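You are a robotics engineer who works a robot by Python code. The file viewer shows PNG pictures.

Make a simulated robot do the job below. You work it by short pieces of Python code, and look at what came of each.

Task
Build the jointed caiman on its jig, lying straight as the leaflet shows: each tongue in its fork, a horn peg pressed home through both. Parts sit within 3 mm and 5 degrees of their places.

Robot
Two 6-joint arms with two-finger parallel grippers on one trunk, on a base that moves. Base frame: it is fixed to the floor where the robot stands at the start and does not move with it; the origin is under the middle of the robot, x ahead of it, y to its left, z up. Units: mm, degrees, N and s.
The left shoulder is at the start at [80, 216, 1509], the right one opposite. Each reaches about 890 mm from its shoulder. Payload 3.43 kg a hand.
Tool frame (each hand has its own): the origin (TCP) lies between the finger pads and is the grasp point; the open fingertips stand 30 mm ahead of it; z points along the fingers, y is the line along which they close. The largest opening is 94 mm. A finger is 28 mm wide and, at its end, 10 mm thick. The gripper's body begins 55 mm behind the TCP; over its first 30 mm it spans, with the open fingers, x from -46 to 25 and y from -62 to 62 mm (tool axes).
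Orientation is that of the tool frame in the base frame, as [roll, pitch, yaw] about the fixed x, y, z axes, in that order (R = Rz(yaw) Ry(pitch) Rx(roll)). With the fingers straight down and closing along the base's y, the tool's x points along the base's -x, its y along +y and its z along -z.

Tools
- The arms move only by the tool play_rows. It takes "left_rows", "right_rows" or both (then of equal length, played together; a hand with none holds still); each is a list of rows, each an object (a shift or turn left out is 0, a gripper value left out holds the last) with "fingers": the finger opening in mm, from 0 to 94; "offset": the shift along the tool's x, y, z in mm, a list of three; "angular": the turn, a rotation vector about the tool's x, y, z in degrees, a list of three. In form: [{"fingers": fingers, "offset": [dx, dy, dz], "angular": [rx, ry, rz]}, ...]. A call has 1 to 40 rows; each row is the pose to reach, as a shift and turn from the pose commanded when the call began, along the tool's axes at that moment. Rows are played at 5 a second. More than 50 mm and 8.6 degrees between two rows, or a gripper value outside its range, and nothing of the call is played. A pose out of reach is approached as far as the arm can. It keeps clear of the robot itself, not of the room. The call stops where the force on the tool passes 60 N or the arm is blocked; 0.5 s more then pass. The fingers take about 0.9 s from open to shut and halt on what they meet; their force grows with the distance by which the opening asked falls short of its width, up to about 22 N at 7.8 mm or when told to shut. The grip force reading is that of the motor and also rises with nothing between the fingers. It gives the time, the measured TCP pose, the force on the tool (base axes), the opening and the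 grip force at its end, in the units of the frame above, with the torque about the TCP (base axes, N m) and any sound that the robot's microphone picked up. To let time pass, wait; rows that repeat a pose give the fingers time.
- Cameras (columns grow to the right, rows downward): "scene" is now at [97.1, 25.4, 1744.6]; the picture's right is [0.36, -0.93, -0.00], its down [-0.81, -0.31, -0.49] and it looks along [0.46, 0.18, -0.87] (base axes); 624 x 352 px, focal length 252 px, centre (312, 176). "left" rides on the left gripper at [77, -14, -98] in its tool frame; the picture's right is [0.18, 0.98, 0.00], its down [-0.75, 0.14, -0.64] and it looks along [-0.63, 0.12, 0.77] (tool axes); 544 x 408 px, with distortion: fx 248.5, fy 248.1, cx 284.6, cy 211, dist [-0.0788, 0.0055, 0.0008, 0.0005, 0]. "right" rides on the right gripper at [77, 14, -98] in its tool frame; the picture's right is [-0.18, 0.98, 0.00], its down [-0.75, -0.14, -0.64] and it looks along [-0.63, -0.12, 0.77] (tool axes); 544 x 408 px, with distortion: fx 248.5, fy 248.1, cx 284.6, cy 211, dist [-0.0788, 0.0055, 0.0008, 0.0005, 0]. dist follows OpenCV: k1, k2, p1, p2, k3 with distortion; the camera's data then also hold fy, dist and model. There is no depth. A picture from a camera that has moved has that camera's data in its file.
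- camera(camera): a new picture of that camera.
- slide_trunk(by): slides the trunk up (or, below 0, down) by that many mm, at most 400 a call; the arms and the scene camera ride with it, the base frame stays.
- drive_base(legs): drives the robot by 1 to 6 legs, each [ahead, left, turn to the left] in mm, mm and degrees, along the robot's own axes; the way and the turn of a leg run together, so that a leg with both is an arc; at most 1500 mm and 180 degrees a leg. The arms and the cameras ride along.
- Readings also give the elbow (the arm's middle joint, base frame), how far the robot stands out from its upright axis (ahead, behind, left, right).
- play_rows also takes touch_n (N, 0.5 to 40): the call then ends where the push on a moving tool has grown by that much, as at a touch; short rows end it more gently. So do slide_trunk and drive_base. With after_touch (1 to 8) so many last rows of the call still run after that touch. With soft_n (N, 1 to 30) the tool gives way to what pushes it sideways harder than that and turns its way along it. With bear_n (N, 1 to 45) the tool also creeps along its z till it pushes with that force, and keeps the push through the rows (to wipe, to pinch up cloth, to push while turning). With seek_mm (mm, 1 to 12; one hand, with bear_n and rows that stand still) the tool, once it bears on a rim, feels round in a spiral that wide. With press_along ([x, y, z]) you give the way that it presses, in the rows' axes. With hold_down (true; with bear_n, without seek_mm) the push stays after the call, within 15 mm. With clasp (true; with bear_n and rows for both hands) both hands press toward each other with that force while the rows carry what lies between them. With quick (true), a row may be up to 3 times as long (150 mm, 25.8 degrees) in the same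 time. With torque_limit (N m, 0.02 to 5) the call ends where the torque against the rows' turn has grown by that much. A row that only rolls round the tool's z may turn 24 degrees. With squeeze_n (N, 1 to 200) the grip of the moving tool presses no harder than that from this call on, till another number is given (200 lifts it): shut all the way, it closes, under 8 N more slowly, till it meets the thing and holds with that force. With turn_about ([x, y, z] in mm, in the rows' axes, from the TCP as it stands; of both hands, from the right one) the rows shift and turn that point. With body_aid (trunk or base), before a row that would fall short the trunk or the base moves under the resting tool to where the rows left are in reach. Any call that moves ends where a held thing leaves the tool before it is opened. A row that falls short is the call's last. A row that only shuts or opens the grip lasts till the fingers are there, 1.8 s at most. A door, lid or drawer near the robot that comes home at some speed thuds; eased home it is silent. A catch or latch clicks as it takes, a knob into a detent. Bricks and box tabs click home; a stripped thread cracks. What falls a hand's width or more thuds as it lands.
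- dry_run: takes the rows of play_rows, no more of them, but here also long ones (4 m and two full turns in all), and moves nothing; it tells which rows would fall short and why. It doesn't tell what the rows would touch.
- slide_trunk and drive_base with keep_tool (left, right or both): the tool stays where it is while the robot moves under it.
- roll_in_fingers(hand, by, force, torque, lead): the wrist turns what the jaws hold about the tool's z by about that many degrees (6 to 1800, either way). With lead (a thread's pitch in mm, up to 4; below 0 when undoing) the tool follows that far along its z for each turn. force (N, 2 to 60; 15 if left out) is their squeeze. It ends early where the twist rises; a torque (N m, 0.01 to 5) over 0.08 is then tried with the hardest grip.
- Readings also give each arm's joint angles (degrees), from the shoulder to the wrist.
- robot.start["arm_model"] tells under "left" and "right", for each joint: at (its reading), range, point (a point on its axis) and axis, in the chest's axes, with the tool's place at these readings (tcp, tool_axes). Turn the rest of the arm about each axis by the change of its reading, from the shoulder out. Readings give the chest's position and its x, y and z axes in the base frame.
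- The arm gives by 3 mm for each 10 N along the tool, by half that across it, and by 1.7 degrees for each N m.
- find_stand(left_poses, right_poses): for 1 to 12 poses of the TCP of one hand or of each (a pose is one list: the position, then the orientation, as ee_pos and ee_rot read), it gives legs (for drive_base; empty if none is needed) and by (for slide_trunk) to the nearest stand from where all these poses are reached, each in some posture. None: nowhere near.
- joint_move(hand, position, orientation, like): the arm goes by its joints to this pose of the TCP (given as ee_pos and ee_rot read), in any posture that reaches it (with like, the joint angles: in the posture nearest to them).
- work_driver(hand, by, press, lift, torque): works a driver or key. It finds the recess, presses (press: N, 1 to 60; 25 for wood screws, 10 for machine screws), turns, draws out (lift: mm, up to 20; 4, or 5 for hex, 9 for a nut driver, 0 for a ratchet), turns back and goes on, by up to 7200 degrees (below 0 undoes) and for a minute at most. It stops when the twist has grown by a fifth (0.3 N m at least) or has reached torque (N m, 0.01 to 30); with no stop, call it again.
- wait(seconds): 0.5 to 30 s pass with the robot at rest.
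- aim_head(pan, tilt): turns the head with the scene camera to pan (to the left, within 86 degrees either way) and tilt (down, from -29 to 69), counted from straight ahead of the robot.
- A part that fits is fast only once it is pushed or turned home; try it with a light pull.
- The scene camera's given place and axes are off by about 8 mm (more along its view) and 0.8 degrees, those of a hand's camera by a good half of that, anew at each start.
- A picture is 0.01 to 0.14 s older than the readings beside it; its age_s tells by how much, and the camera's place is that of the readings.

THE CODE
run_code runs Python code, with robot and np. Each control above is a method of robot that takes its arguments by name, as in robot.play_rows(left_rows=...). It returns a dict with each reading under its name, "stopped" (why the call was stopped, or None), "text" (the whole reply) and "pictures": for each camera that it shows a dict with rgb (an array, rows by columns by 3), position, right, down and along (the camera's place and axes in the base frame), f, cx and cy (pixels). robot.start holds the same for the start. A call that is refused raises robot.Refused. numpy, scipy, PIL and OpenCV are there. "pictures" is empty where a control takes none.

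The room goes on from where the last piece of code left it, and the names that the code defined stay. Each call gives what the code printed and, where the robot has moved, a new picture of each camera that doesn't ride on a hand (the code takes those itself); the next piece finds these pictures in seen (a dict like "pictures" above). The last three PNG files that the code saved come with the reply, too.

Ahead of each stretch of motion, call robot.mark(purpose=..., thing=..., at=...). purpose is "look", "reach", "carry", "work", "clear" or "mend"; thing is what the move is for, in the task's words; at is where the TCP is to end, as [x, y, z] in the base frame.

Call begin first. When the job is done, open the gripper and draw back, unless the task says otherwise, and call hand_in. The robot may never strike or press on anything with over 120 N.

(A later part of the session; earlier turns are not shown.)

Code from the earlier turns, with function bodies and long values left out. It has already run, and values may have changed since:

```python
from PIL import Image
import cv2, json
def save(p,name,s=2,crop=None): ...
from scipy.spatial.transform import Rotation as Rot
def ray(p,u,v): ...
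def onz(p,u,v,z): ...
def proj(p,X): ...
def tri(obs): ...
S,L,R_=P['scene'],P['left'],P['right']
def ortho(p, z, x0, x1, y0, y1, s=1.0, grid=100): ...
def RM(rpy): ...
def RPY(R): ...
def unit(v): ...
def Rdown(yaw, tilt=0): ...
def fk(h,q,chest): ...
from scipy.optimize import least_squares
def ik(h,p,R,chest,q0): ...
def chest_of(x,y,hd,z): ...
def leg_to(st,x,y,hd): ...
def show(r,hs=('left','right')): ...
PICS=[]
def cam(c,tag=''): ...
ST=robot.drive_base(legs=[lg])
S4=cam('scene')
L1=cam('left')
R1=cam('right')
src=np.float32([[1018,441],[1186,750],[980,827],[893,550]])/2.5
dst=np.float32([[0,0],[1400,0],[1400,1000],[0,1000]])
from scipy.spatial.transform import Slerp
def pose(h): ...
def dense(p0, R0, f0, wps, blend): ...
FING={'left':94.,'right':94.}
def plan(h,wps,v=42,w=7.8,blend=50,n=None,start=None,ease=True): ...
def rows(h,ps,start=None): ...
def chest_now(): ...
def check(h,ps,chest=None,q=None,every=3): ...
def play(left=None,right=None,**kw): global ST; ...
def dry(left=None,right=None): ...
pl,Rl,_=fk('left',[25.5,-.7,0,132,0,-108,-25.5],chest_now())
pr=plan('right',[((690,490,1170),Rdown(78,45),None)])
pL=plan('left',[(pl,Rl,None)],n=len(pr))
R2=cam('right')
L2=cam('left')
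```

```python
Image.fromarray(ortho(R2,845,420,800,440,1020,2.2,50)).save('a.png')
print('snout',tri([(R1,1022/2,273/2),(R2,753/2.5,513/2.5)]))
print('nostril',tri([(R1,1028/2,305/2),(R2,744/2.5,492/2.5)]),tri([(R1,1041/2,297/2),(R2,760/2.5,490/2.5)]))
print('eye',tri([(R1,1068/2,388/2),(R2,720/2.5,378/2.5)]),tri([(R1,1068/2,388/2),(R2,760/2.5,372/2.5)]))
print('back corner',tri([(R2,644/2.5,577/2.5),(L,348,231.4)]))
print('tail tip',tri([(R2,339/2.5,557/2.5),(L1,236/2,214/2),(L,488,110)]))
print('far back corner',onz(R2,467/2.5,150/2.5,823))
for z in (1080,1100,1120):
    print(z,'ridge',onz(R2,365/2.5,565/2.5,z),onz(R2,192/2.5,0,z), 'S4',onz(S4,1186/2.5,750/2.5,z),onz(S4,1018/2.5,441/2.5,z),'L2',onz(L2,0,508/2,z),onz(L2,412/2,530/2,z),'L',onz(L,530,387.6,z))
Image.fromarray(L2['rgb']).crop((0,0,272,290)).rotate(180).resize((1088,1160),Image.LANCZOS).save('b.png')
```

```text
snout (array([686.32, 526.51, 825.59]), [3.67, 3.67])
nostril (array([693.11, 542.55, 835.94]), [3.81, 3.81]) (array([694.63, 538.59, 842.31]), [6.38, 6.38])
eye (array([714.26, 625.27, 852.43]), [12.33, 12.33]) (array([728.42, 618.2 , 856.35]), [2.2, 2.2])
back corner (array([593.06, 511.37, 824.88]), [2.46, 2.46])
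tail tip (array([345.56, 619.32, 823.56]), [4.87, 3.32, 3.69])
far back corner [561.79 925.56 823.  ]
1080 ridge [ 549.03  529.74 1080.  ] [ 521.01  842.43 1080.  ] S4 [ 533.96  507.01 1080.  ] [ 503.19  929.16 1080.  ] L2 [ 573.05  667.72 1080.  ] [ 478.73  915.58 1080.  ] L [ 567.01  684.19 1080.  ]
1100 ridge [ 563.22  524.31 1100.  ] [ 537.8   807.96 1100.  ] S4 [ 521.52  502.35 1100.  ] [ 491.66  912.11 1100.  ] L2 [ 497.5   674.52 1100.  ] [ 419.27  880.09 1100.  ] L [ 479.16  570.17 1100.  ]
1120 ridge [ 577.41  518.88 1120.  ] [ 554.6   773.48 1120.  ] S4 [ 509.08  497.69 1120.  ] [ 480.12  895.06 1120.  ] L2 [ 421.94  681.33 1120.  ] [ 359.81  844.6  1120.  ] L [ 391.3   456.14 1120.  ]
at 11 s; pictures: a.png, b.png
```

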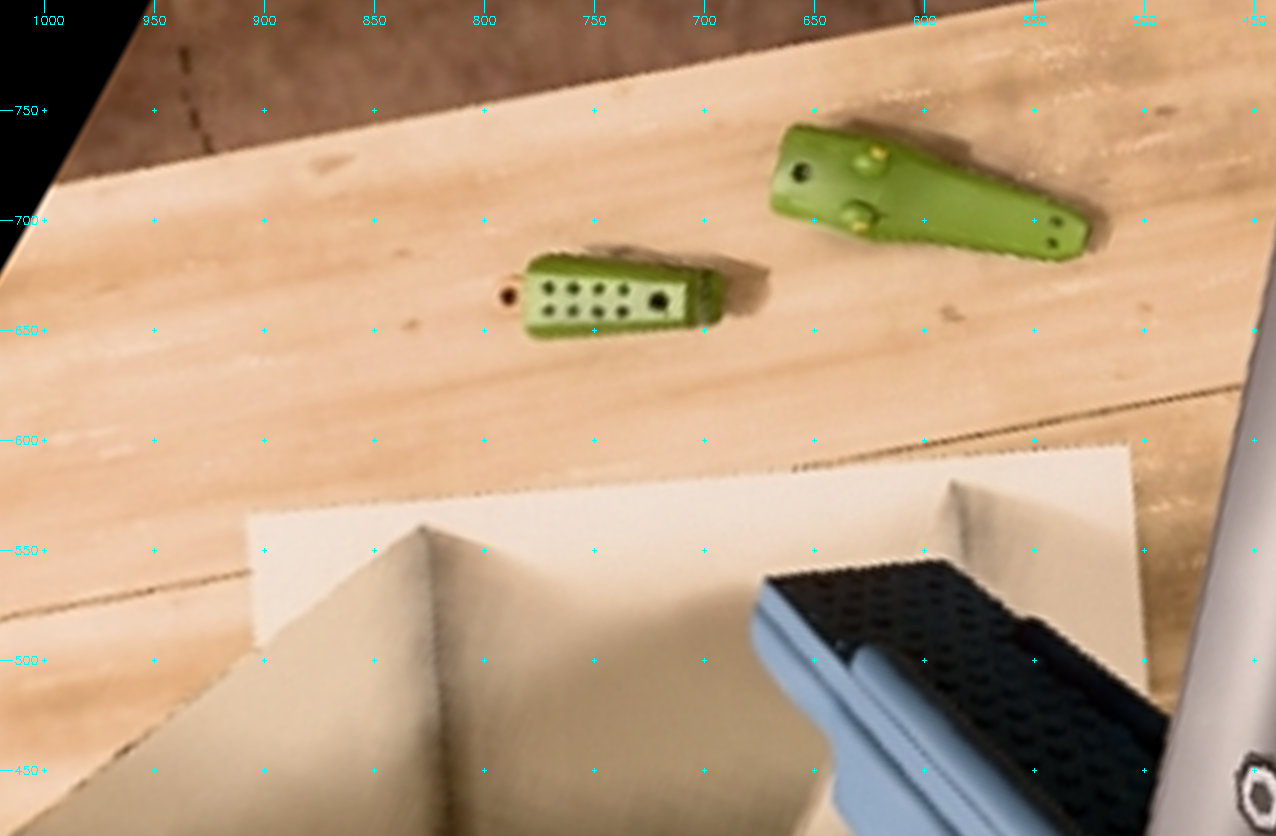

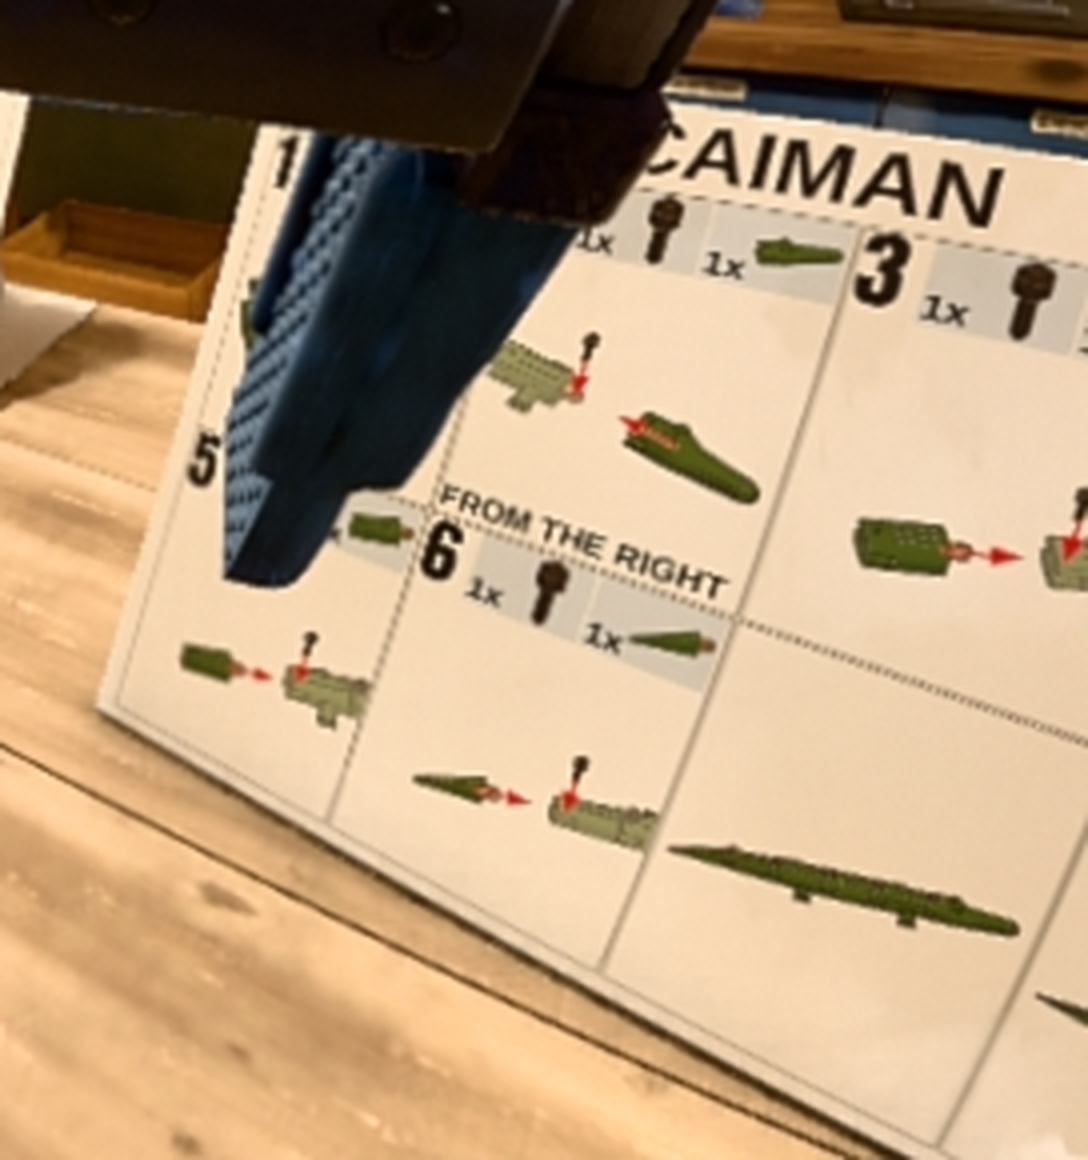

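```python
for p,h in ((L,'left'),(R_,'right')):
    p['cam']=h;p['tp']=np.array(robot.start[h+'_ee_pos']);p['tR']=RM(robot.start[h+'_ee_rot']);PICS.append(p)
for p in PICS:
    if p['cam']!='scene':
        print(p['cam'],p['tR'].T@(p['position']-p['tp']),(p['tR'].T@p['right']).round(4)*100,(p['tR'].T@p['along']).round(4)*100)
robot.mark(purpose="reach",thing="caiman's head",at=[690,490,1000])
ST=robot.slide_trunk(by=-170);show(ST)
ST=robot.aim_head(pan=-5,tilt=58)
R3=cam('right');L3=cam('left');save(R3,'a.png',2.5);save(L3,'b.png',2)
for p in PICS[-2:]:
    print(p['cam'],p['tR'].T@(p['position']-p['tp']),(p['tR'].T@p['right']).round(4)*100,(p['tR'].T@p['along']).round(4)*100)
```

```text
left [ 78.21 -13.62 -97.84] [18.29 98.31 -0.22] [-63.13  11.92  76.63]
right [  76.11   15.1  -100.04] [-18.09  98.35   0.22] [-63.15 -11.78  76.64]
right [ 77.49  15.99 -98.13] [-18.22  98.33   0.29] [-63.18 -11.93  76.58]
left [ 78.16 -14.93 -96.9 ] [18.36 98.3  -0.02] [-63.36  11.85  76.44]
left [ 77.46 -16.93 -96.5 ] [18.37 98.3   0.04] [-63.12  11.77  76.66]
right [ 78.6  15.3 -98.7] [-18.36  98.3    0.03] [-63.01 -11.79  76.75]
t 13.8 stopped: None base [84.7, 241.2, 35.6] chest z 1337.6
left [200.6, 792.3, 968.8] [169.4, 20.7, -146.5] F [-0.3, 0.5, 0.7] T [-0.01, -0.01, -0.01] open 94.2 grip 0.1 q [25.6, -1.0, 0.0, 132.3, -0.1, -108.0, -25.7] elbow [35.5, 490.5, 977.3]
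right [689.6, 487.9, 1001.3] [179.8, -45.0, 78.2] F [-0.3, 0.1, 0.7] T [0.03, -0.02, 0.0] open 94.1 grip 0.0 q [4.4, 20.9, 0.0, 100.1, 31.1, -87.1, 141.0] elbow [410.1, 196.7, 1014.4]
right [ 76.86  15.13 -98.73] [-18.48  98.27   0.06] [-63.28 -11.95  76.5 ]
left [ 77.44 -15.12 -98.4 ] [18.39 98.29 -0.05] [-63.28  11.88  76.5 ]
at 15 s; pictures: scene, a.png, b.png
```

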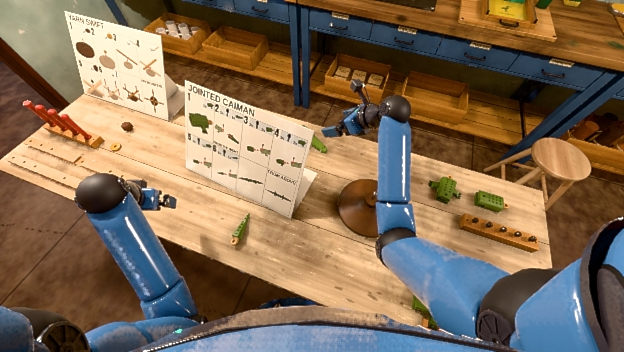

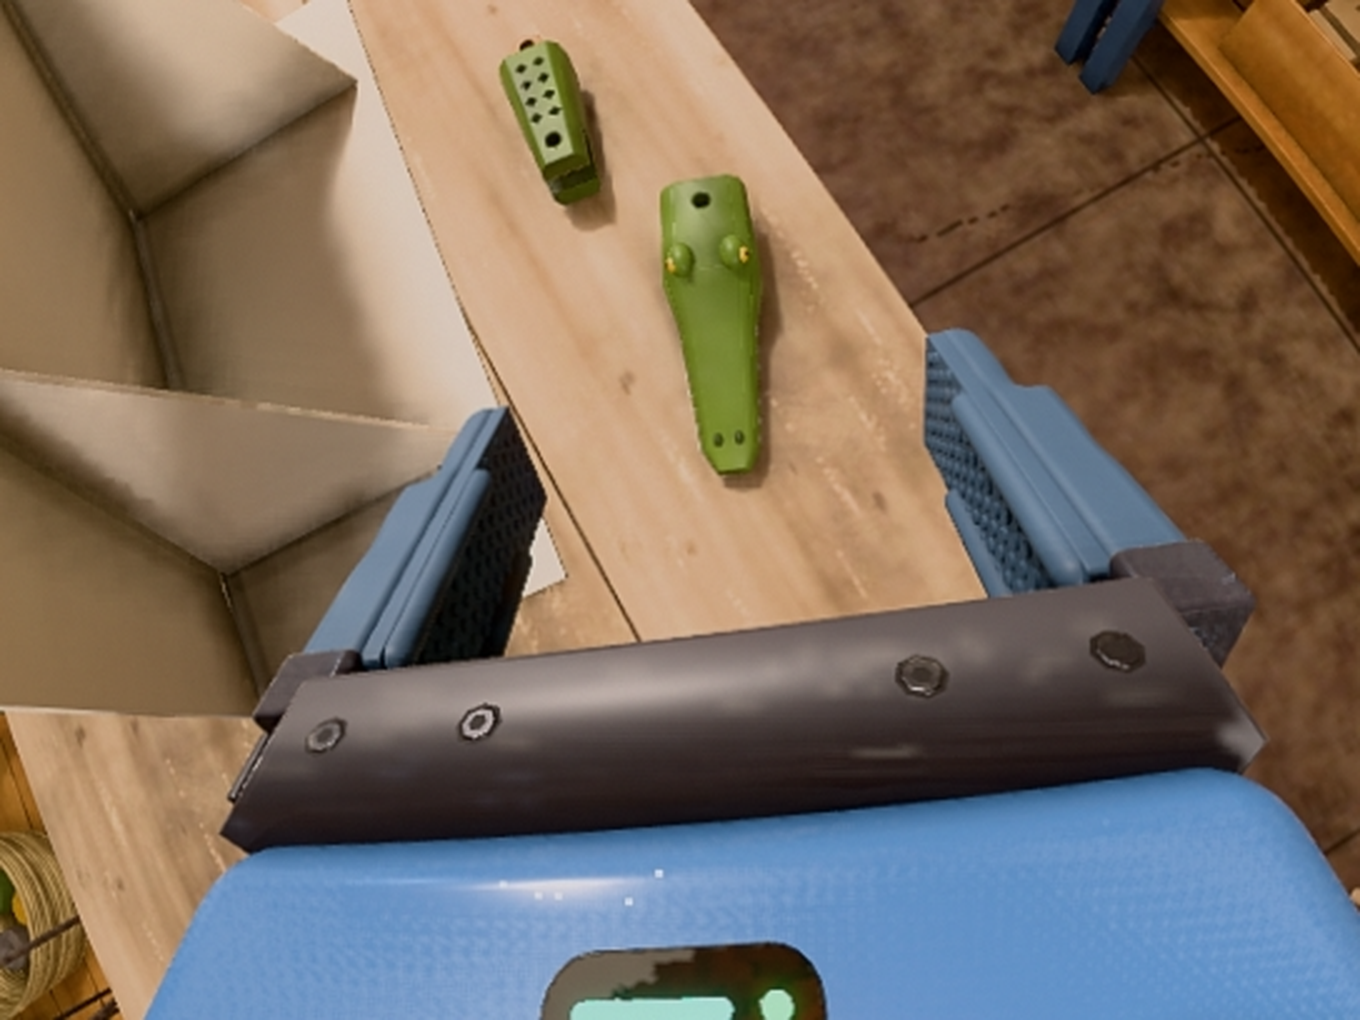

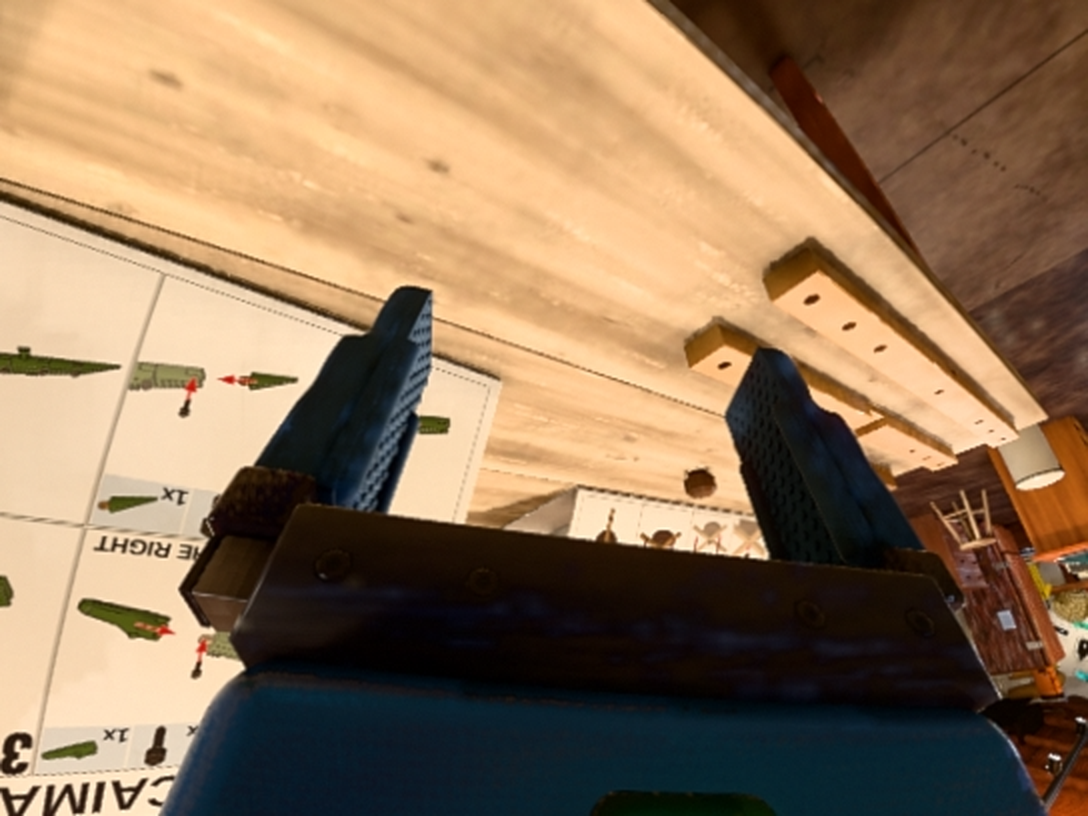

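```python
for p in (R2,R3,L2,L3): print(p['position'],p['right']*100,p['down']*100,p['along']*100)
for i in range(2):
    rr=robot.camera(camera='right');print(rr['pictures']['right']['position'],rr.get('right_ee_pos'),rr['text'][:400])
for p in (R_,R1,R2,R3):
    print(p['right'],p['along'])
def zoom(p,box,s,name,pts=None,step=10):
    x0,y0,x1,y1=box
    M=np.array([[s,0,-(x0)*s],[0,s,-(y0)*s]],float)
    im=cv2.warpAffine(p['rgb'],M,(int((x1-x0)*s),int((y1-y0)*s)),flags=cv2.INTER_CUBIC)
    # pixel centre (u,v) is drawn at ((u-x0)*s,(v-y0)*s)
    for u in range(int(np.ceil(x0/step)*step),x1,step):
        c=int((u-x0)*s);cv2.line(im,(c,0),(c,8),(0,255,255),1);cv2.putText(im,str(u),(c-12,20),0,0.38,(0,255,255),1)
    for v in range(int(np.ceil(y0/step)*step),y1,step):
        c=int((v-y0)*s);cv2.line(im,(0,c),(8,c),(0,255,255),1);cv2.putText(im,str(v),(10,c+4),0,0.38,(0,255,255),1)
    if pts is not None:
        for u,v in pts: cv2.drawMarker(im,(int(round((u-x0)*s)),int(round((v-y0)*s))),(255,0,0),cv2.MARKER_CROSS,9,1)
    if name: Image.fromarray(im).save(name)
    return im
def toolpts(p,X): return np.array(X,float)@p['tR'].T+p['tp']
tips=[[sx*14,sy*47,30] for sx in(1,-1) for sy in (1,-1)]
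zoom(R3,(170,110,430,270),5,'a.png',proj(R3,toolpts(R3,tips)))
zoom(R3,(180,0,330,200),6,'b.png')
```

```text
[ 701.8  471.3 1295.3] [ 93.46 -33.13 -12.97] [-34.27 -93.62  -7.81] [ -9.55  11.75 -98.84]
[ 701.7  471.1 1123.3] [ 93.48 -33.08 -12.87] [-34.2  -93.66  -7.66] [ -9.52  11.57 -98.87]
[ 130.3  707.6 1197.2] [-72.99  67.56  10.44] [38.11 27.54 88.25] [ 56.74  68.39 -45.85]
[ 131.1  707.  1029. ] [-73.01  67.52  10.46] [38.16 27.62 88.21] [ 56.67  68.39 -45.93]
[ 701.7  471.1 1123.3] None taken
[ 701.7  471.1 1123.3] None taken
[ 0.18  0.98 -0.  ] [ 0.63 -0.12 -0.77]
[-0.42  0.91 -0.  ] [ 0.58  0.27 -0.77]
[ 0.93 -0.33 -0.13] [-0.1   0.12 -0.99]
[ 0.93 -0.33 -0.13] [-0.1   0.12 -0.99]
at 15 s; pictures: a.png, b.png
```

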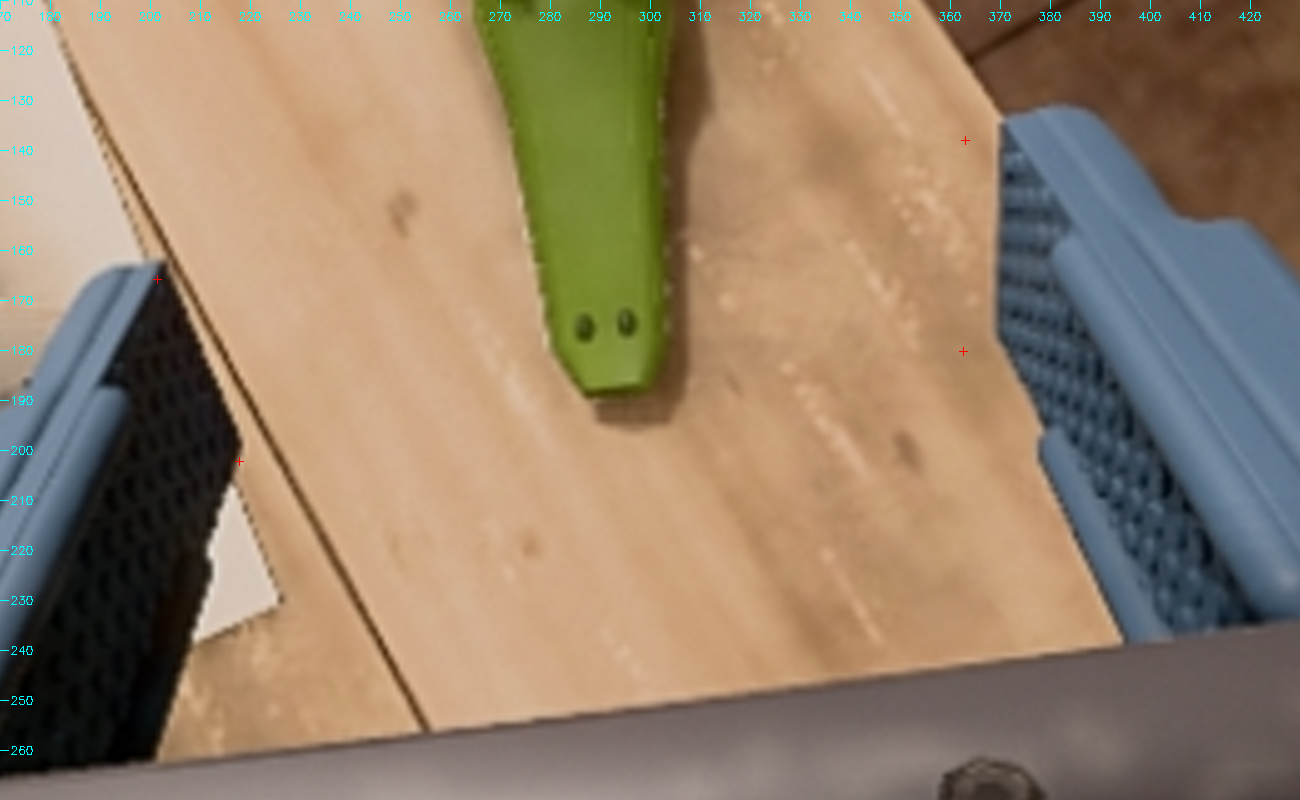

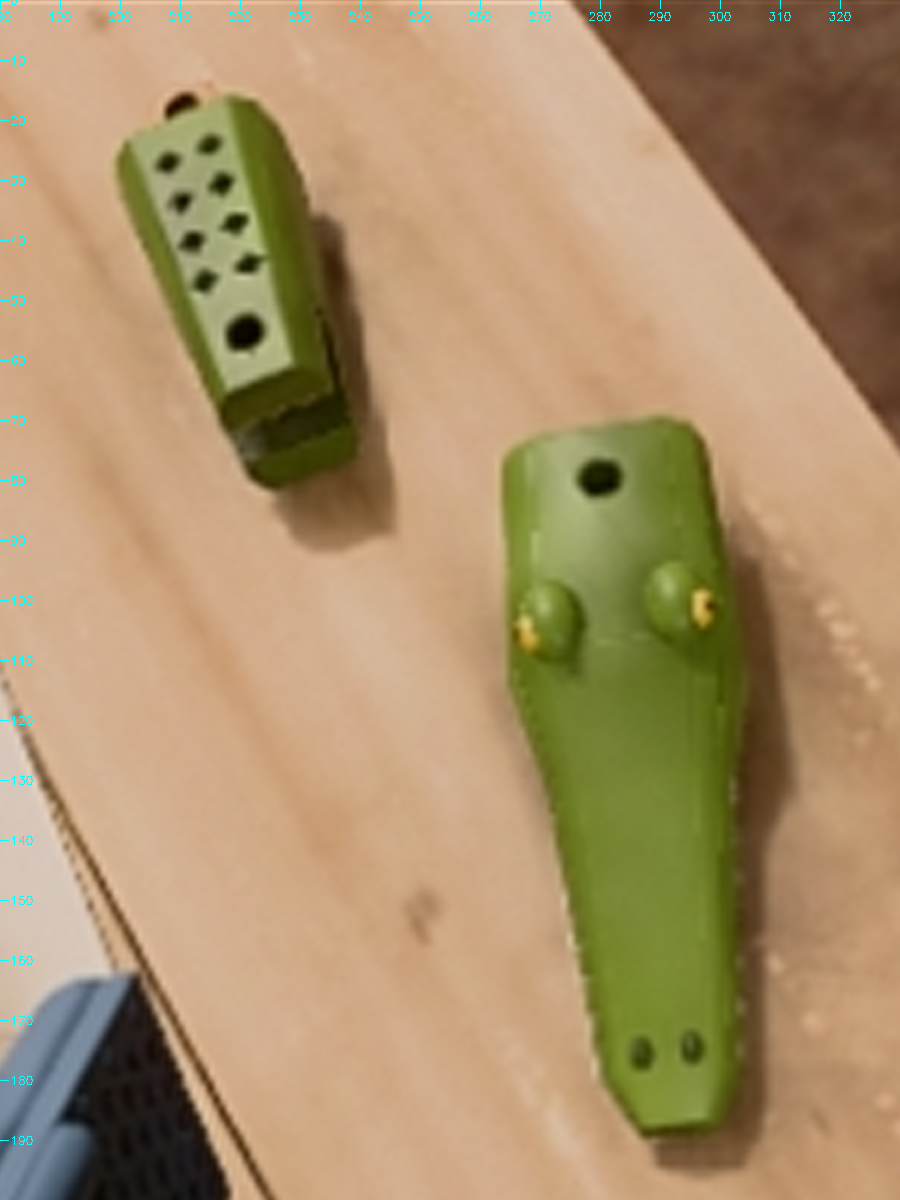

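```python
def camR(p): return np.stack([p['right'],p['down'],p['along']],1)
def orth(M): 
    U,_,V=np.linalg.svd(M);return U@V
# nominal mounts
MN={}
for h,sg in (('right',1),('left',-1)):
    Ms=[p['tR'].T@camR(p) for p in PICS if p['cam']==h]
    MN[h]=(np.array([77.3,sg*14.4,-98.2]),orth(np.mean(Ms,0)))
    print(h,MN[h][1]*100)
def fuse(p):
    mp,mR=MN[p['cam']]
    R2_=orth(camR(p))@mR.T; R=orth(p['tR']+R2_)
    return (p['tp']+p['position']-R@mp)/2,R
CAL={'right':np.zeros(6),'left':np.zeros(6)}
def mount(h,c=None):
    c=CAL[h] if c is None else c
    return MN[h][0]+c[:3],MN[h][1]@Rot.from_rotvec(np.radians(c[3:6])).as_matrix()
def mk(p,tp,tR,c=None):
    mp,mR=mount(p['cam'],c);C=tR@mR
    q=dict(p);q.update(position=tp+tR@mp,right=C[:,0],down=C[:,1],along=C[:,2],tp=tp,tR=tR);return q
def cp(p):
    tp,tR=p.get('fit') or fuse(p);return mk(p,tp,tR)
def toolcam(p): return mk(p,np.zeros(3),np.eye(3))
TIP={'right':[((14,47.05,30),(370.3,134.2)),((-14,47.05,30),(369.2,177.0)),((14,-47.05,30),(202.8,162.0)),((-14,-47.05,30),(218.2,199.0))]}
def ftip(c):
    q=mk(R3,np.zeros(3),np.eye(3),c)
    e=(proj(q,[t[0] for t in TIP['right']])-np.array([t[1] for t in TIP['right']])).ravel()/0.6
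    return np.r_[e,c[:3]/3,c[3:]/0.35]
s=least_squares(ftip,np.zeros(6));print(s.x,s.fun);CAL['right']=s.x
zoom(L3,(160,110,420,270),5,'a.png',proj(toolcam(L3),tips))
zoom(R1,(480,120,544,220),10,'b.png')
zoom(R2,(225,75,325,215),8,'c.png')
```

```text
right [[-18.29 -75.34 -63.16]
 [ 98.31 -13.92 -11.87]
 [  0.15 -64.26  76.62]]
left [[ 18.36 -75.27 -63.23]
 [ 98.3   14.01  11.85]
 [ -0.06 -64.33  76.56]]
[-3.83 -2.29  2.43 -0.19  0.05 -0.19] [-0.19 -0.9  -0.66  0.89 -0.5  -0.68  1.42  0.94 -1.28 -0.76  0.81 -0.56  0.14 -0.54]
at 15 s; pictures: a.png, b.png, c.png
```

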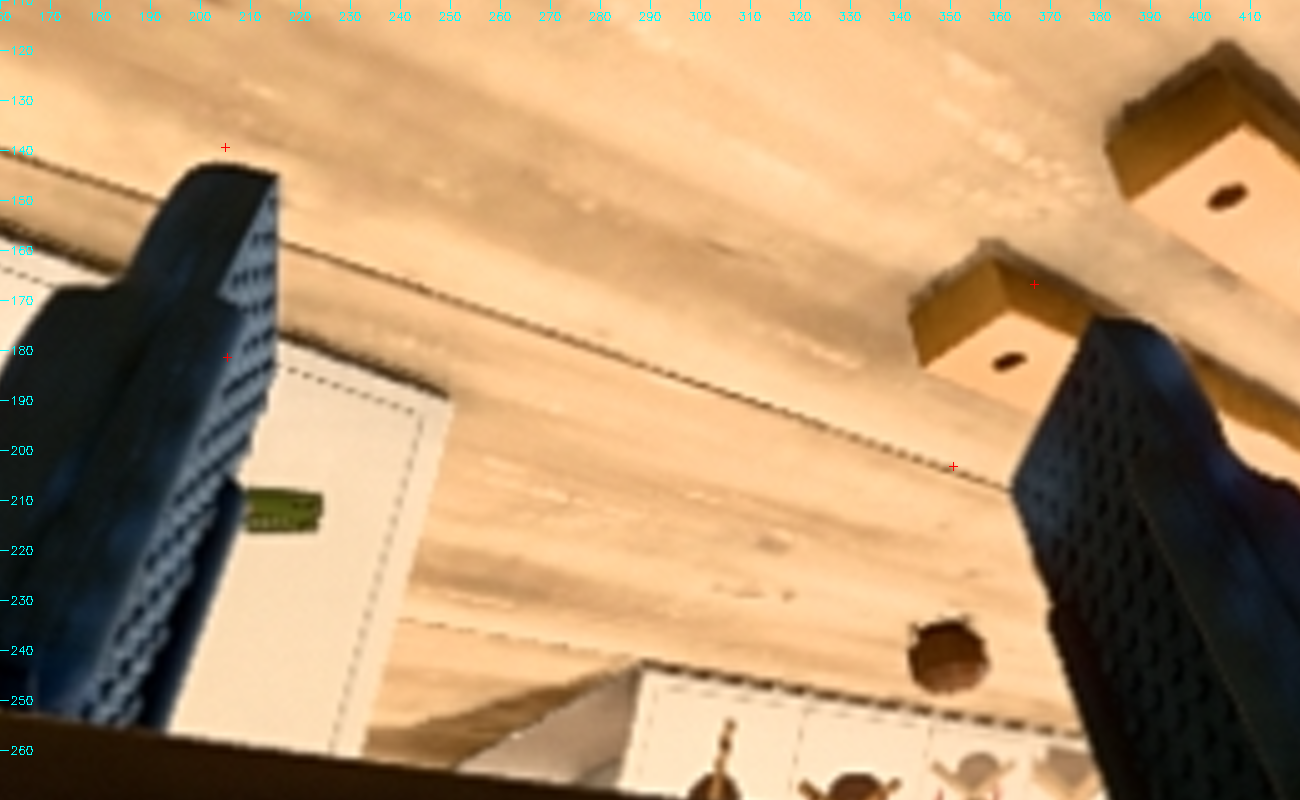

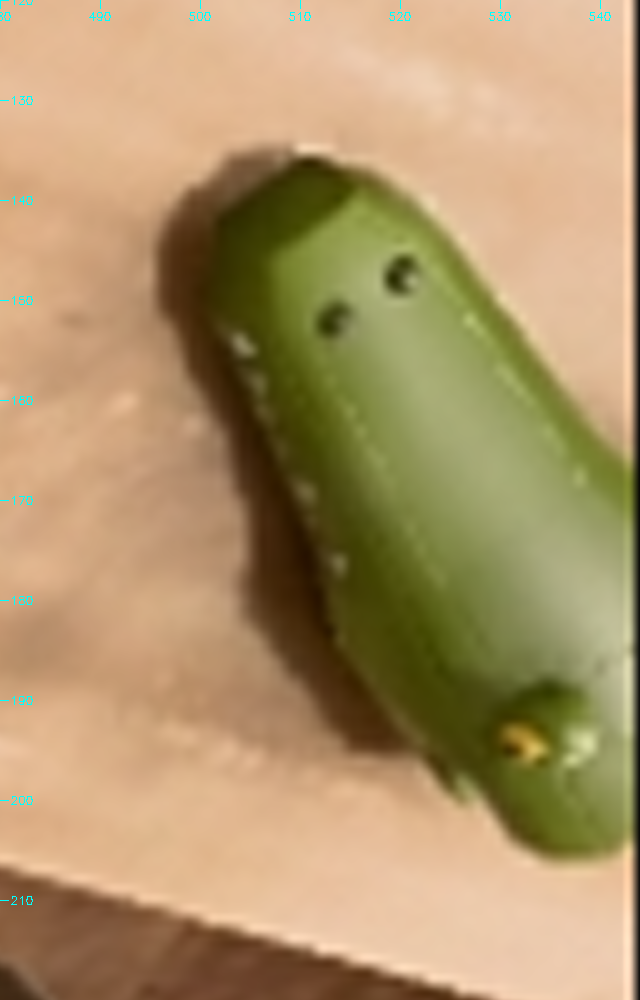

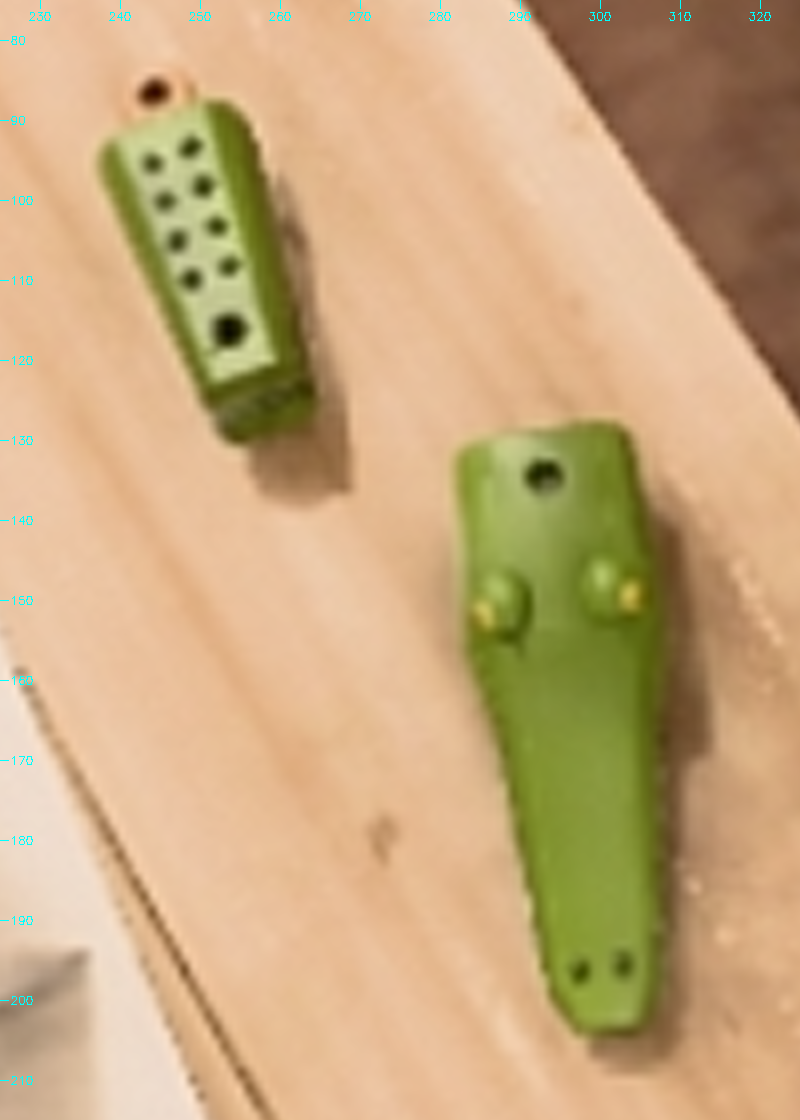

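```python
TIP['left']=[((14,-47.05,30),(215.8,145.0)),((-14,-47.05,30),(215.2,186.0)),((14,47.05,30),(378.8,173.3)),((-14,47.05,30),(362.4,208.0))]
NP={'R_':R_,'R1':R1,'R2':R2,'R3':R3,'L':L,'L1':L1,'L2':L2,'L3':L3}
OBS={ # point: {picture:(u,v)}
'h_nL':{'R1':(520.1,147.6),'R2':(297.5,196.3),'R3':(286.9,175.5)},
'h_nR':{'R1':(513.5,151.9),'R2':(303.0,195.4),'R3':(295.3,174.4)},
'h_eyeR':{'R1':(532.0,194.2),'R2':(303.8,149.3),'R3':(297.3,101.0)},
'h_eyeL':{'R2':(285.5,151.4),'R3':(267.5,105.5)},
'h_hole':{'R2':(293.0,134.3),'R3':(280.0,79.5)},
'tr_hole':{'R2':(253.6,116.0),'R3':(220.7,55.1)},
'tr_tongue':{'R2':(244.3,86.4),'R3':(210.4,17.6)},
'tr_s1':{'R2':(244.0,95.3),'R3':(208.0,26.8)},
'tr_s2':{'R2':(248.9,93.3),'R3':(214.9,24.0)},
't_knot':{'R2':(273.0,179.6),'R3':(250.3,152.3)},
't_lback':{'R2':(257.2,230.4),'R3':(226.6,230.4),'L':(348,231.4)},
't_lfront':{'L':(385.8,128.8),'L1':(14.2,74.2)},
'tt_tongue':{'L':(530.7,23.7),'L1':(128.2,27.7)},
'tt_tip':{'L':(487.7,109.7),'L1':(117.7,106.7),'R2':(135.3,222.5)},
'b_tongue':{'R_':(510.7,212.7),'R1':(22.2,8.7)},
}
from scipy.sparse import lil_matrix
PT={};ZT=[823.]
def BA(OBS,sp=0.7,sr=0.1,extra=None,verbose=True):
    names=sorted({k for o in OBS.values() for k in o});pts=list(OBS)
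    base={k:fuse(NP[k]) for k in names}
    X0=[]
    for n in pts:
        if n in PT: X0.append(PT[n])
        elif n.startswith('t_'): k=list(OBS[n])[0];X0.append(onz(cp(NP[k]),*OBS[n][k],ZT[0]))
        else: X0.append(tri([(cp(NP[k]),*uv) for k,uv in OBS[n].items()])[0])
    x0=np.r_[CAL['right'],CAL['left'],ZT[0],np.zeros(6*len(names)),np.ravel(X0)]
    per={k:([i for i,n in enumerate(pts) if k in OBS[n]],np.array([OBS[n][k] for n in pts if k in OBS[n]])) for k in names}
    tix=[i for i,n in enumerate(pts) if n.startswith('t_')];o=13+6*len(names)
    def f(x,det=False):
        c={'right':x[:6],'left':x[6:12]};X=x[o:].reshape(-1,3);E=[];D={}
        for j,k in enumerate(names):
            d=x[13+6*j:19+6*j];tp=base[k][0]+d[:3];tR=Rot.from_rotvec(np.radians(d[3:])).as_matrix()@base[k][1]
            e=proj(mk(NP[k],tp,tR,c[NP[k]['cam']]),X[per[k][0]])-per[k][1];D[k]=(tp,tR,e,d)
            e=e.ravel()/0.5;E+=[np.sign(e)*np.sqrt(2*4*(np.sqrt(1+e*e/4)-1)),d[:3]/sp,d[3:]/sr]
        for h,p in (('right',R3),('left',L3)):
            e=(proj(mk(p,np.zeros(3),np.eye(3),c[h]),[t[0] for t in TIP[h]])-np.array([t[1] for t in TIP[h]])).ravel()
            D['tip'+h]=e;E+=[e/0.8,c[h][:3]/4,c[h][3:]/0.45]
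        E.append((X[tix,2]-x[12])/0.3)
        if extra: E.append(extra(dict(zip(pts,X)),x[12],D))
        return D if det else np.concatenate(E)
    s=least_squares(f,x0,max_nfev=25);x=s.x;D=f(x,True)
    CAL['right']=x[:6];CAL['left']=x[6:12];ZT[0]=x[12]
    for k in names: NP[k]['fit']=D[k][:2]
    PT.update(zip(pts,x[o:].reshape(-1,3)))
    if verbose:
        sd=np.sqrt(np.diag(np.linalg.pinv(s.jac.T@s.jac)))
        print('cal R',x[:6],'+-',sd[:6],'\ncal L',x[6:12],'\ntable %.2f +- %.2f'%(x[12],sd[12]),'tips',D['tipright'],D['tipleft'])
        for k in names: print(k,len(D[k][2]),'rms %.2f max %.2f'%(np.sqrt((D[k][2]**2).mean()),abs(D[k][2]).max()),'dpose',D[k][3])
    return D
D=BA(OBS)
for k,v in PT.items(): print(k,v)
nm=(PT['h_nL']+PT['h_nR'])/2;d=PT['h_hole']-nm;print(np.degrees(np.arctan2(d[1],d[0])))
Image.fromarray(ortho(cp(R3),845,630,770,500,810,4,10*5)).save('a.png')
```

```text
cal R [-4.52 -3.55  1.67  0.28  0.4   0.1 ] +- [0.62 0.53 0.66 0.2  0.16 0.12] 
cal L [ 0.49 -6.66  3.72 -0.07 -0.09 -0.09] 
table 820.80 +- 1.46 tips [-0.33 -0.78 -0.5   0.31 -0.16 -0.03  0.92  1.1 ] [ 0.21 -0.34  0.14  0.65  0.45 -0.79 -0.91  0.65]
L 4 rms 0.12 max 0.22 dpose [-0.01 -0.14  0.02 -0.02 -0.01  0.03]
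L1 3 rms 0.15 max 0.23 dpose [-0.03 -0.1  -0.16  0.01  0.02 -0.02]
R1 4 rms 0.09 max 0.19 dpose [-0.22 -0.   -0.11 -0.01  0.01  0.02]
R2 12 rms 0.21 max 0.63 dpose [ 0.15 -0.11 -0.13 -0.01 -0.02 -0.02]
R3 11 rms 0.12 max 0.37 dpose [ 0.04  0.38  0.34  0.03  0.01 -0.03]
R_ 1 rms 0.05 max 0.08 dpose [ 0.07 -0.03  0.04  0.   -0.01 -0.01]
h_nL [689.41 542.96 835.87]
h_nR [698.98 540.92 834.97]
h_eyeR [729.92 615.47 854.98]
h_eyeL [696.87 626.72 849.58]
h_hole [721.37 652.9  848.36]
tr_hole [664.1  716.49 848.97]
tr_tongue [665.96 792.04 836.47]
tr_s1 [660.42 765.11 849.25]
tr_s2 [670.28 765.47 848.55]
t_knot [655.49 592.46 820.79]
t_lback [594.51 509.16 820.77]
t_lfront [403.07 493.13 820.83]
tt_tongue [251.26 591.76 837.01]
tt_tip [348.03 615.85 820.9 ]
b_tongue [799.33 -77.9  838.42]
76.2359746043088
at 15 s; pictures: a.png
```

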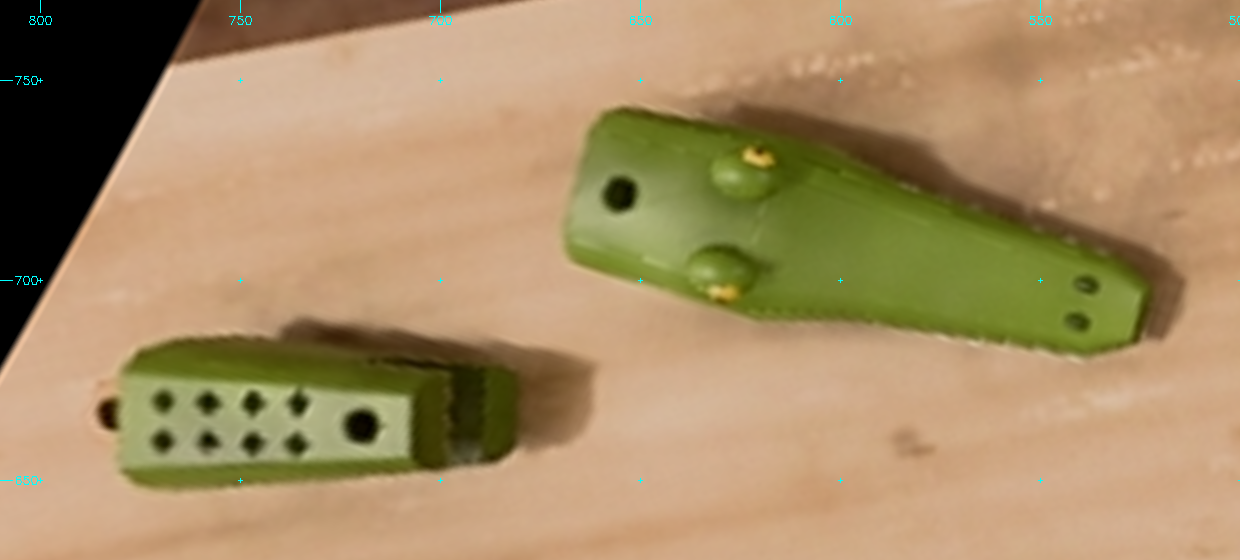

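```python
def dirv(a): return np.array([np.cos(np.radians(a)),np.sin(np.radians(a)),0.])
Z=np.array([0,0,1.])
def pose(h): 
    return np.array(ST[h+'_ee_pos'],float),RM(ST[h+'_ee_rot'])
Rg=Rdown(76.2,30);G=PT['h_hole']-44.5*dirv(76.2);G[2]=858
pre=G-Rg[:,2]*55
pr=plan('right',[(pre,Rg,68)],v=32)
check('right',pr,every=2);check('right',[(G,Rg,68)]);dry(right=pr+[(G,Rg,68)])
robot.mark(purpose="reach",thing="caiman's head",at=list(G))
play(right=pr)
R4=NP['R4']=cam('right');save(R4,'a.png',2.5)
zoom(R4,(220,0,360,270),5,'b.png',proj(cp(R4),[PT[k] for k in('h_hole','h_eyeL','h_eyeR','h_nL','h_nR')]))
```

```text
0 p [691. 494. 994.] q [  4.  21.   0.  99.  30. -87. 141.] err 0.0 elbow [ 411.  201. 1014.] wrist [ 661.  354. 1141.]
2 p [696. 527. 962.] q [ -0.  25.   0.  89.  25. -84. 142.] err 0.0 elbow [ 420.  222. 1025.] wrist [ 668.  401. 1121.]
4 p [701. 564. 924.] q [ -5.  31.   0.  75.  19. -79. 144.] err 0.0 elbow [ 434.  252. 1045.] wrist [ 676.  456. 1096.]
6 p [704. 583. 906.] q [ -7.  34.   0.  67.  17. -76. 145.] err 0.0 elbow [ 443.  270. 1059.] wrist [ 680.  484. 1083.]
0 p [711. 610. 858.] q [ -8.  40.   0.  49.  18. -63. 143.] err 0.0 elbow [ 457.  292. 1082.] wrist [ 686.  510. 1036.]
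DRY: every row is in reach
t 17.8 stopped: None base [84.7, 241.2, 35.6] chest z 1337.6
right [702.5, 584.3, 904.3] [180.0, -30.2, 76.5] F [0.5, -0.5, -0.3] T [0.0, 0.0, 0.0] open 68.3 grip 0.0 q [-6.7, 33.8, 0.0, 67.2, 17.0, -76.0, 145.2] elbow [443.8, 268.7, 1057.5]
>> right joints allow a turn about the tool's z of: [20.0, -310.0]
at 18 s; pictures: scene, a.png, b.png
```

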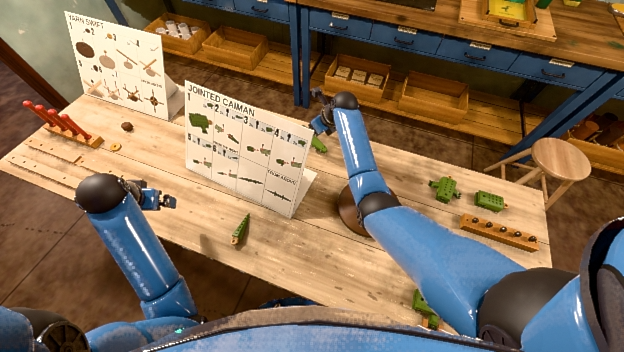

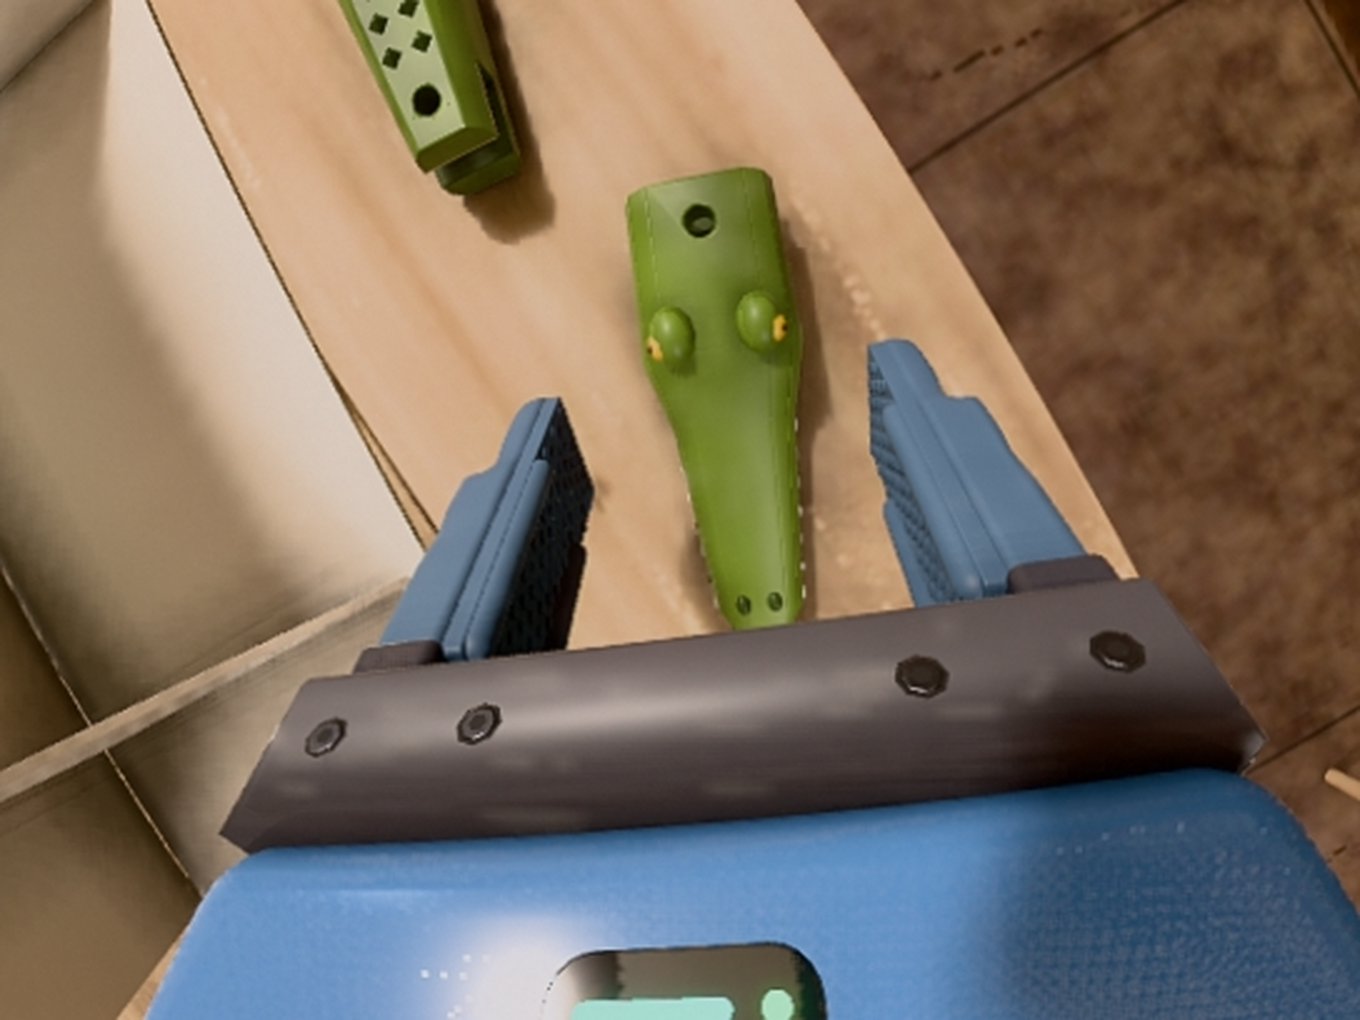

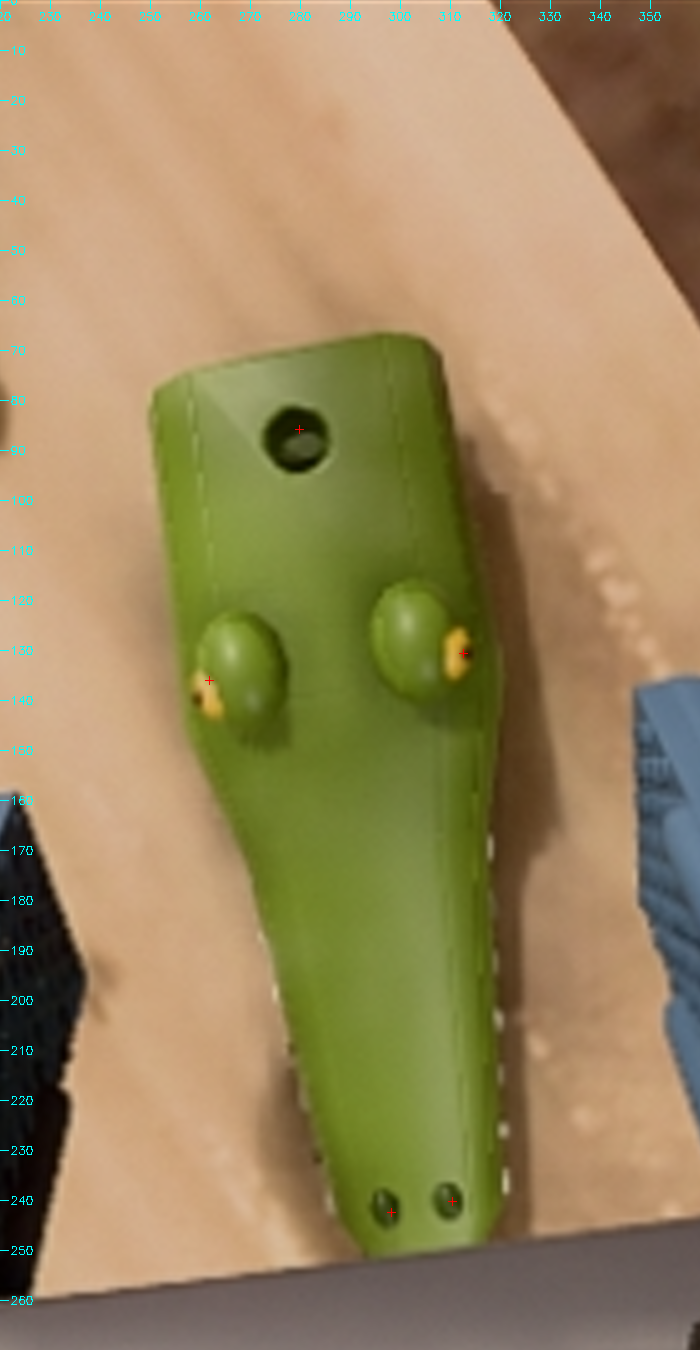

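```python
def addobs(k,d):
    for n,uv in d.items(): OBS.setdefault(n,{})[k]=uv
addobs('R4',{'h_hole':(279.3,87.8),'h_eyeL':(260.8,139.2),'h_eyeR':(311.8,130.6),'h_nL':(297.1,241.5),'h_nR':(309.7,240.0),'tr_hole':(170.3,39.7)})
D=BA(OBS)
for k in PT:
    if k[:2] in('h_','tr'): print(k,PT[k])
nm=(PT['h_nL']+PT['h_nR'])/2;d=PT['h_hole']-nm;print(np.degrees(np.arctan2(d[1],d[0])))
print(R4['fit'][0],RPY(R4['fit'][1]))
zoom(R4,(120,0,230,100),9,'a.png',proj(cp(R4),[PT['tr_hole']]))
Image.fromarray(ortho(cp(R4),838,630,770,500,810,4,50)).save('b.png')
```

```text
cal R [-4.46 -3.37  1.65  0.27  0.35  0.06] +- [0.52 0.46 0.65 0.16 0.12 0.11] 
cal L [ 0.46 -6.66  3.63 -0.04 -0.09 -0.09] 
table 820.96 +- 1.44 tips [-0.38 -0.66 -0.54  0.4  -0.13 -0.    0.94  1.09] [ 0.24 -0.33  0.16  0.66  0.42 -0.78 -0.93  0.66]
L 4 rms 0.12 max 0.22 dpose [-0.03 -0.14  0.04 -0.01 -0.01  0.03]
L1 3 rms 0.16 max 0.23 dpose [-0.04 -0.14 -0.16  0.01  0.02 -0.03]
R1 4 rms 0.10 max 0.23 dpose [-0.39 -0.08 -0.23 -0.02  0.03  0.03]
R2 12 rms 0.25 max 0.60 dpose [ 0.11 -0.15 -0.29 -0.03 -0.02 -0.02]
R3 11 rms 0.11 max 0.36 dpose [-0.1   0.42  0.35  0.03  0.01 -0.02]
R4 6 rms 0.08 max 0.14 dpose [ 0.33  0.14  0.22  0.01 -0.    0.  ]
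R_ 1 rms 0.09 max 0.13 dpose [ 0.12 -0.05  0.07  0.01 -0.02 -0.02]
h_nL [689.03 543.59 834.31]
h_nR [698.72 541.15 834.03]
h_eyeR [729.83 616.05 853.9 ]
h_eyeL [696.32 624.4  854.16]
h_hole [720.78 651.18 851.17]
tr_hole [663.84 715.43 850.14]
tr_tongue [665.54 791.33 837.27]
tr_s1 [660.05 764.46 850.02]
tr_s2 [669.89 764.82 849.31]
76.10979109342286
[703.43 583.22 904.93] [-179.99  -30.26   76.39]
at 18 s; pictures: a.png, b.png
```

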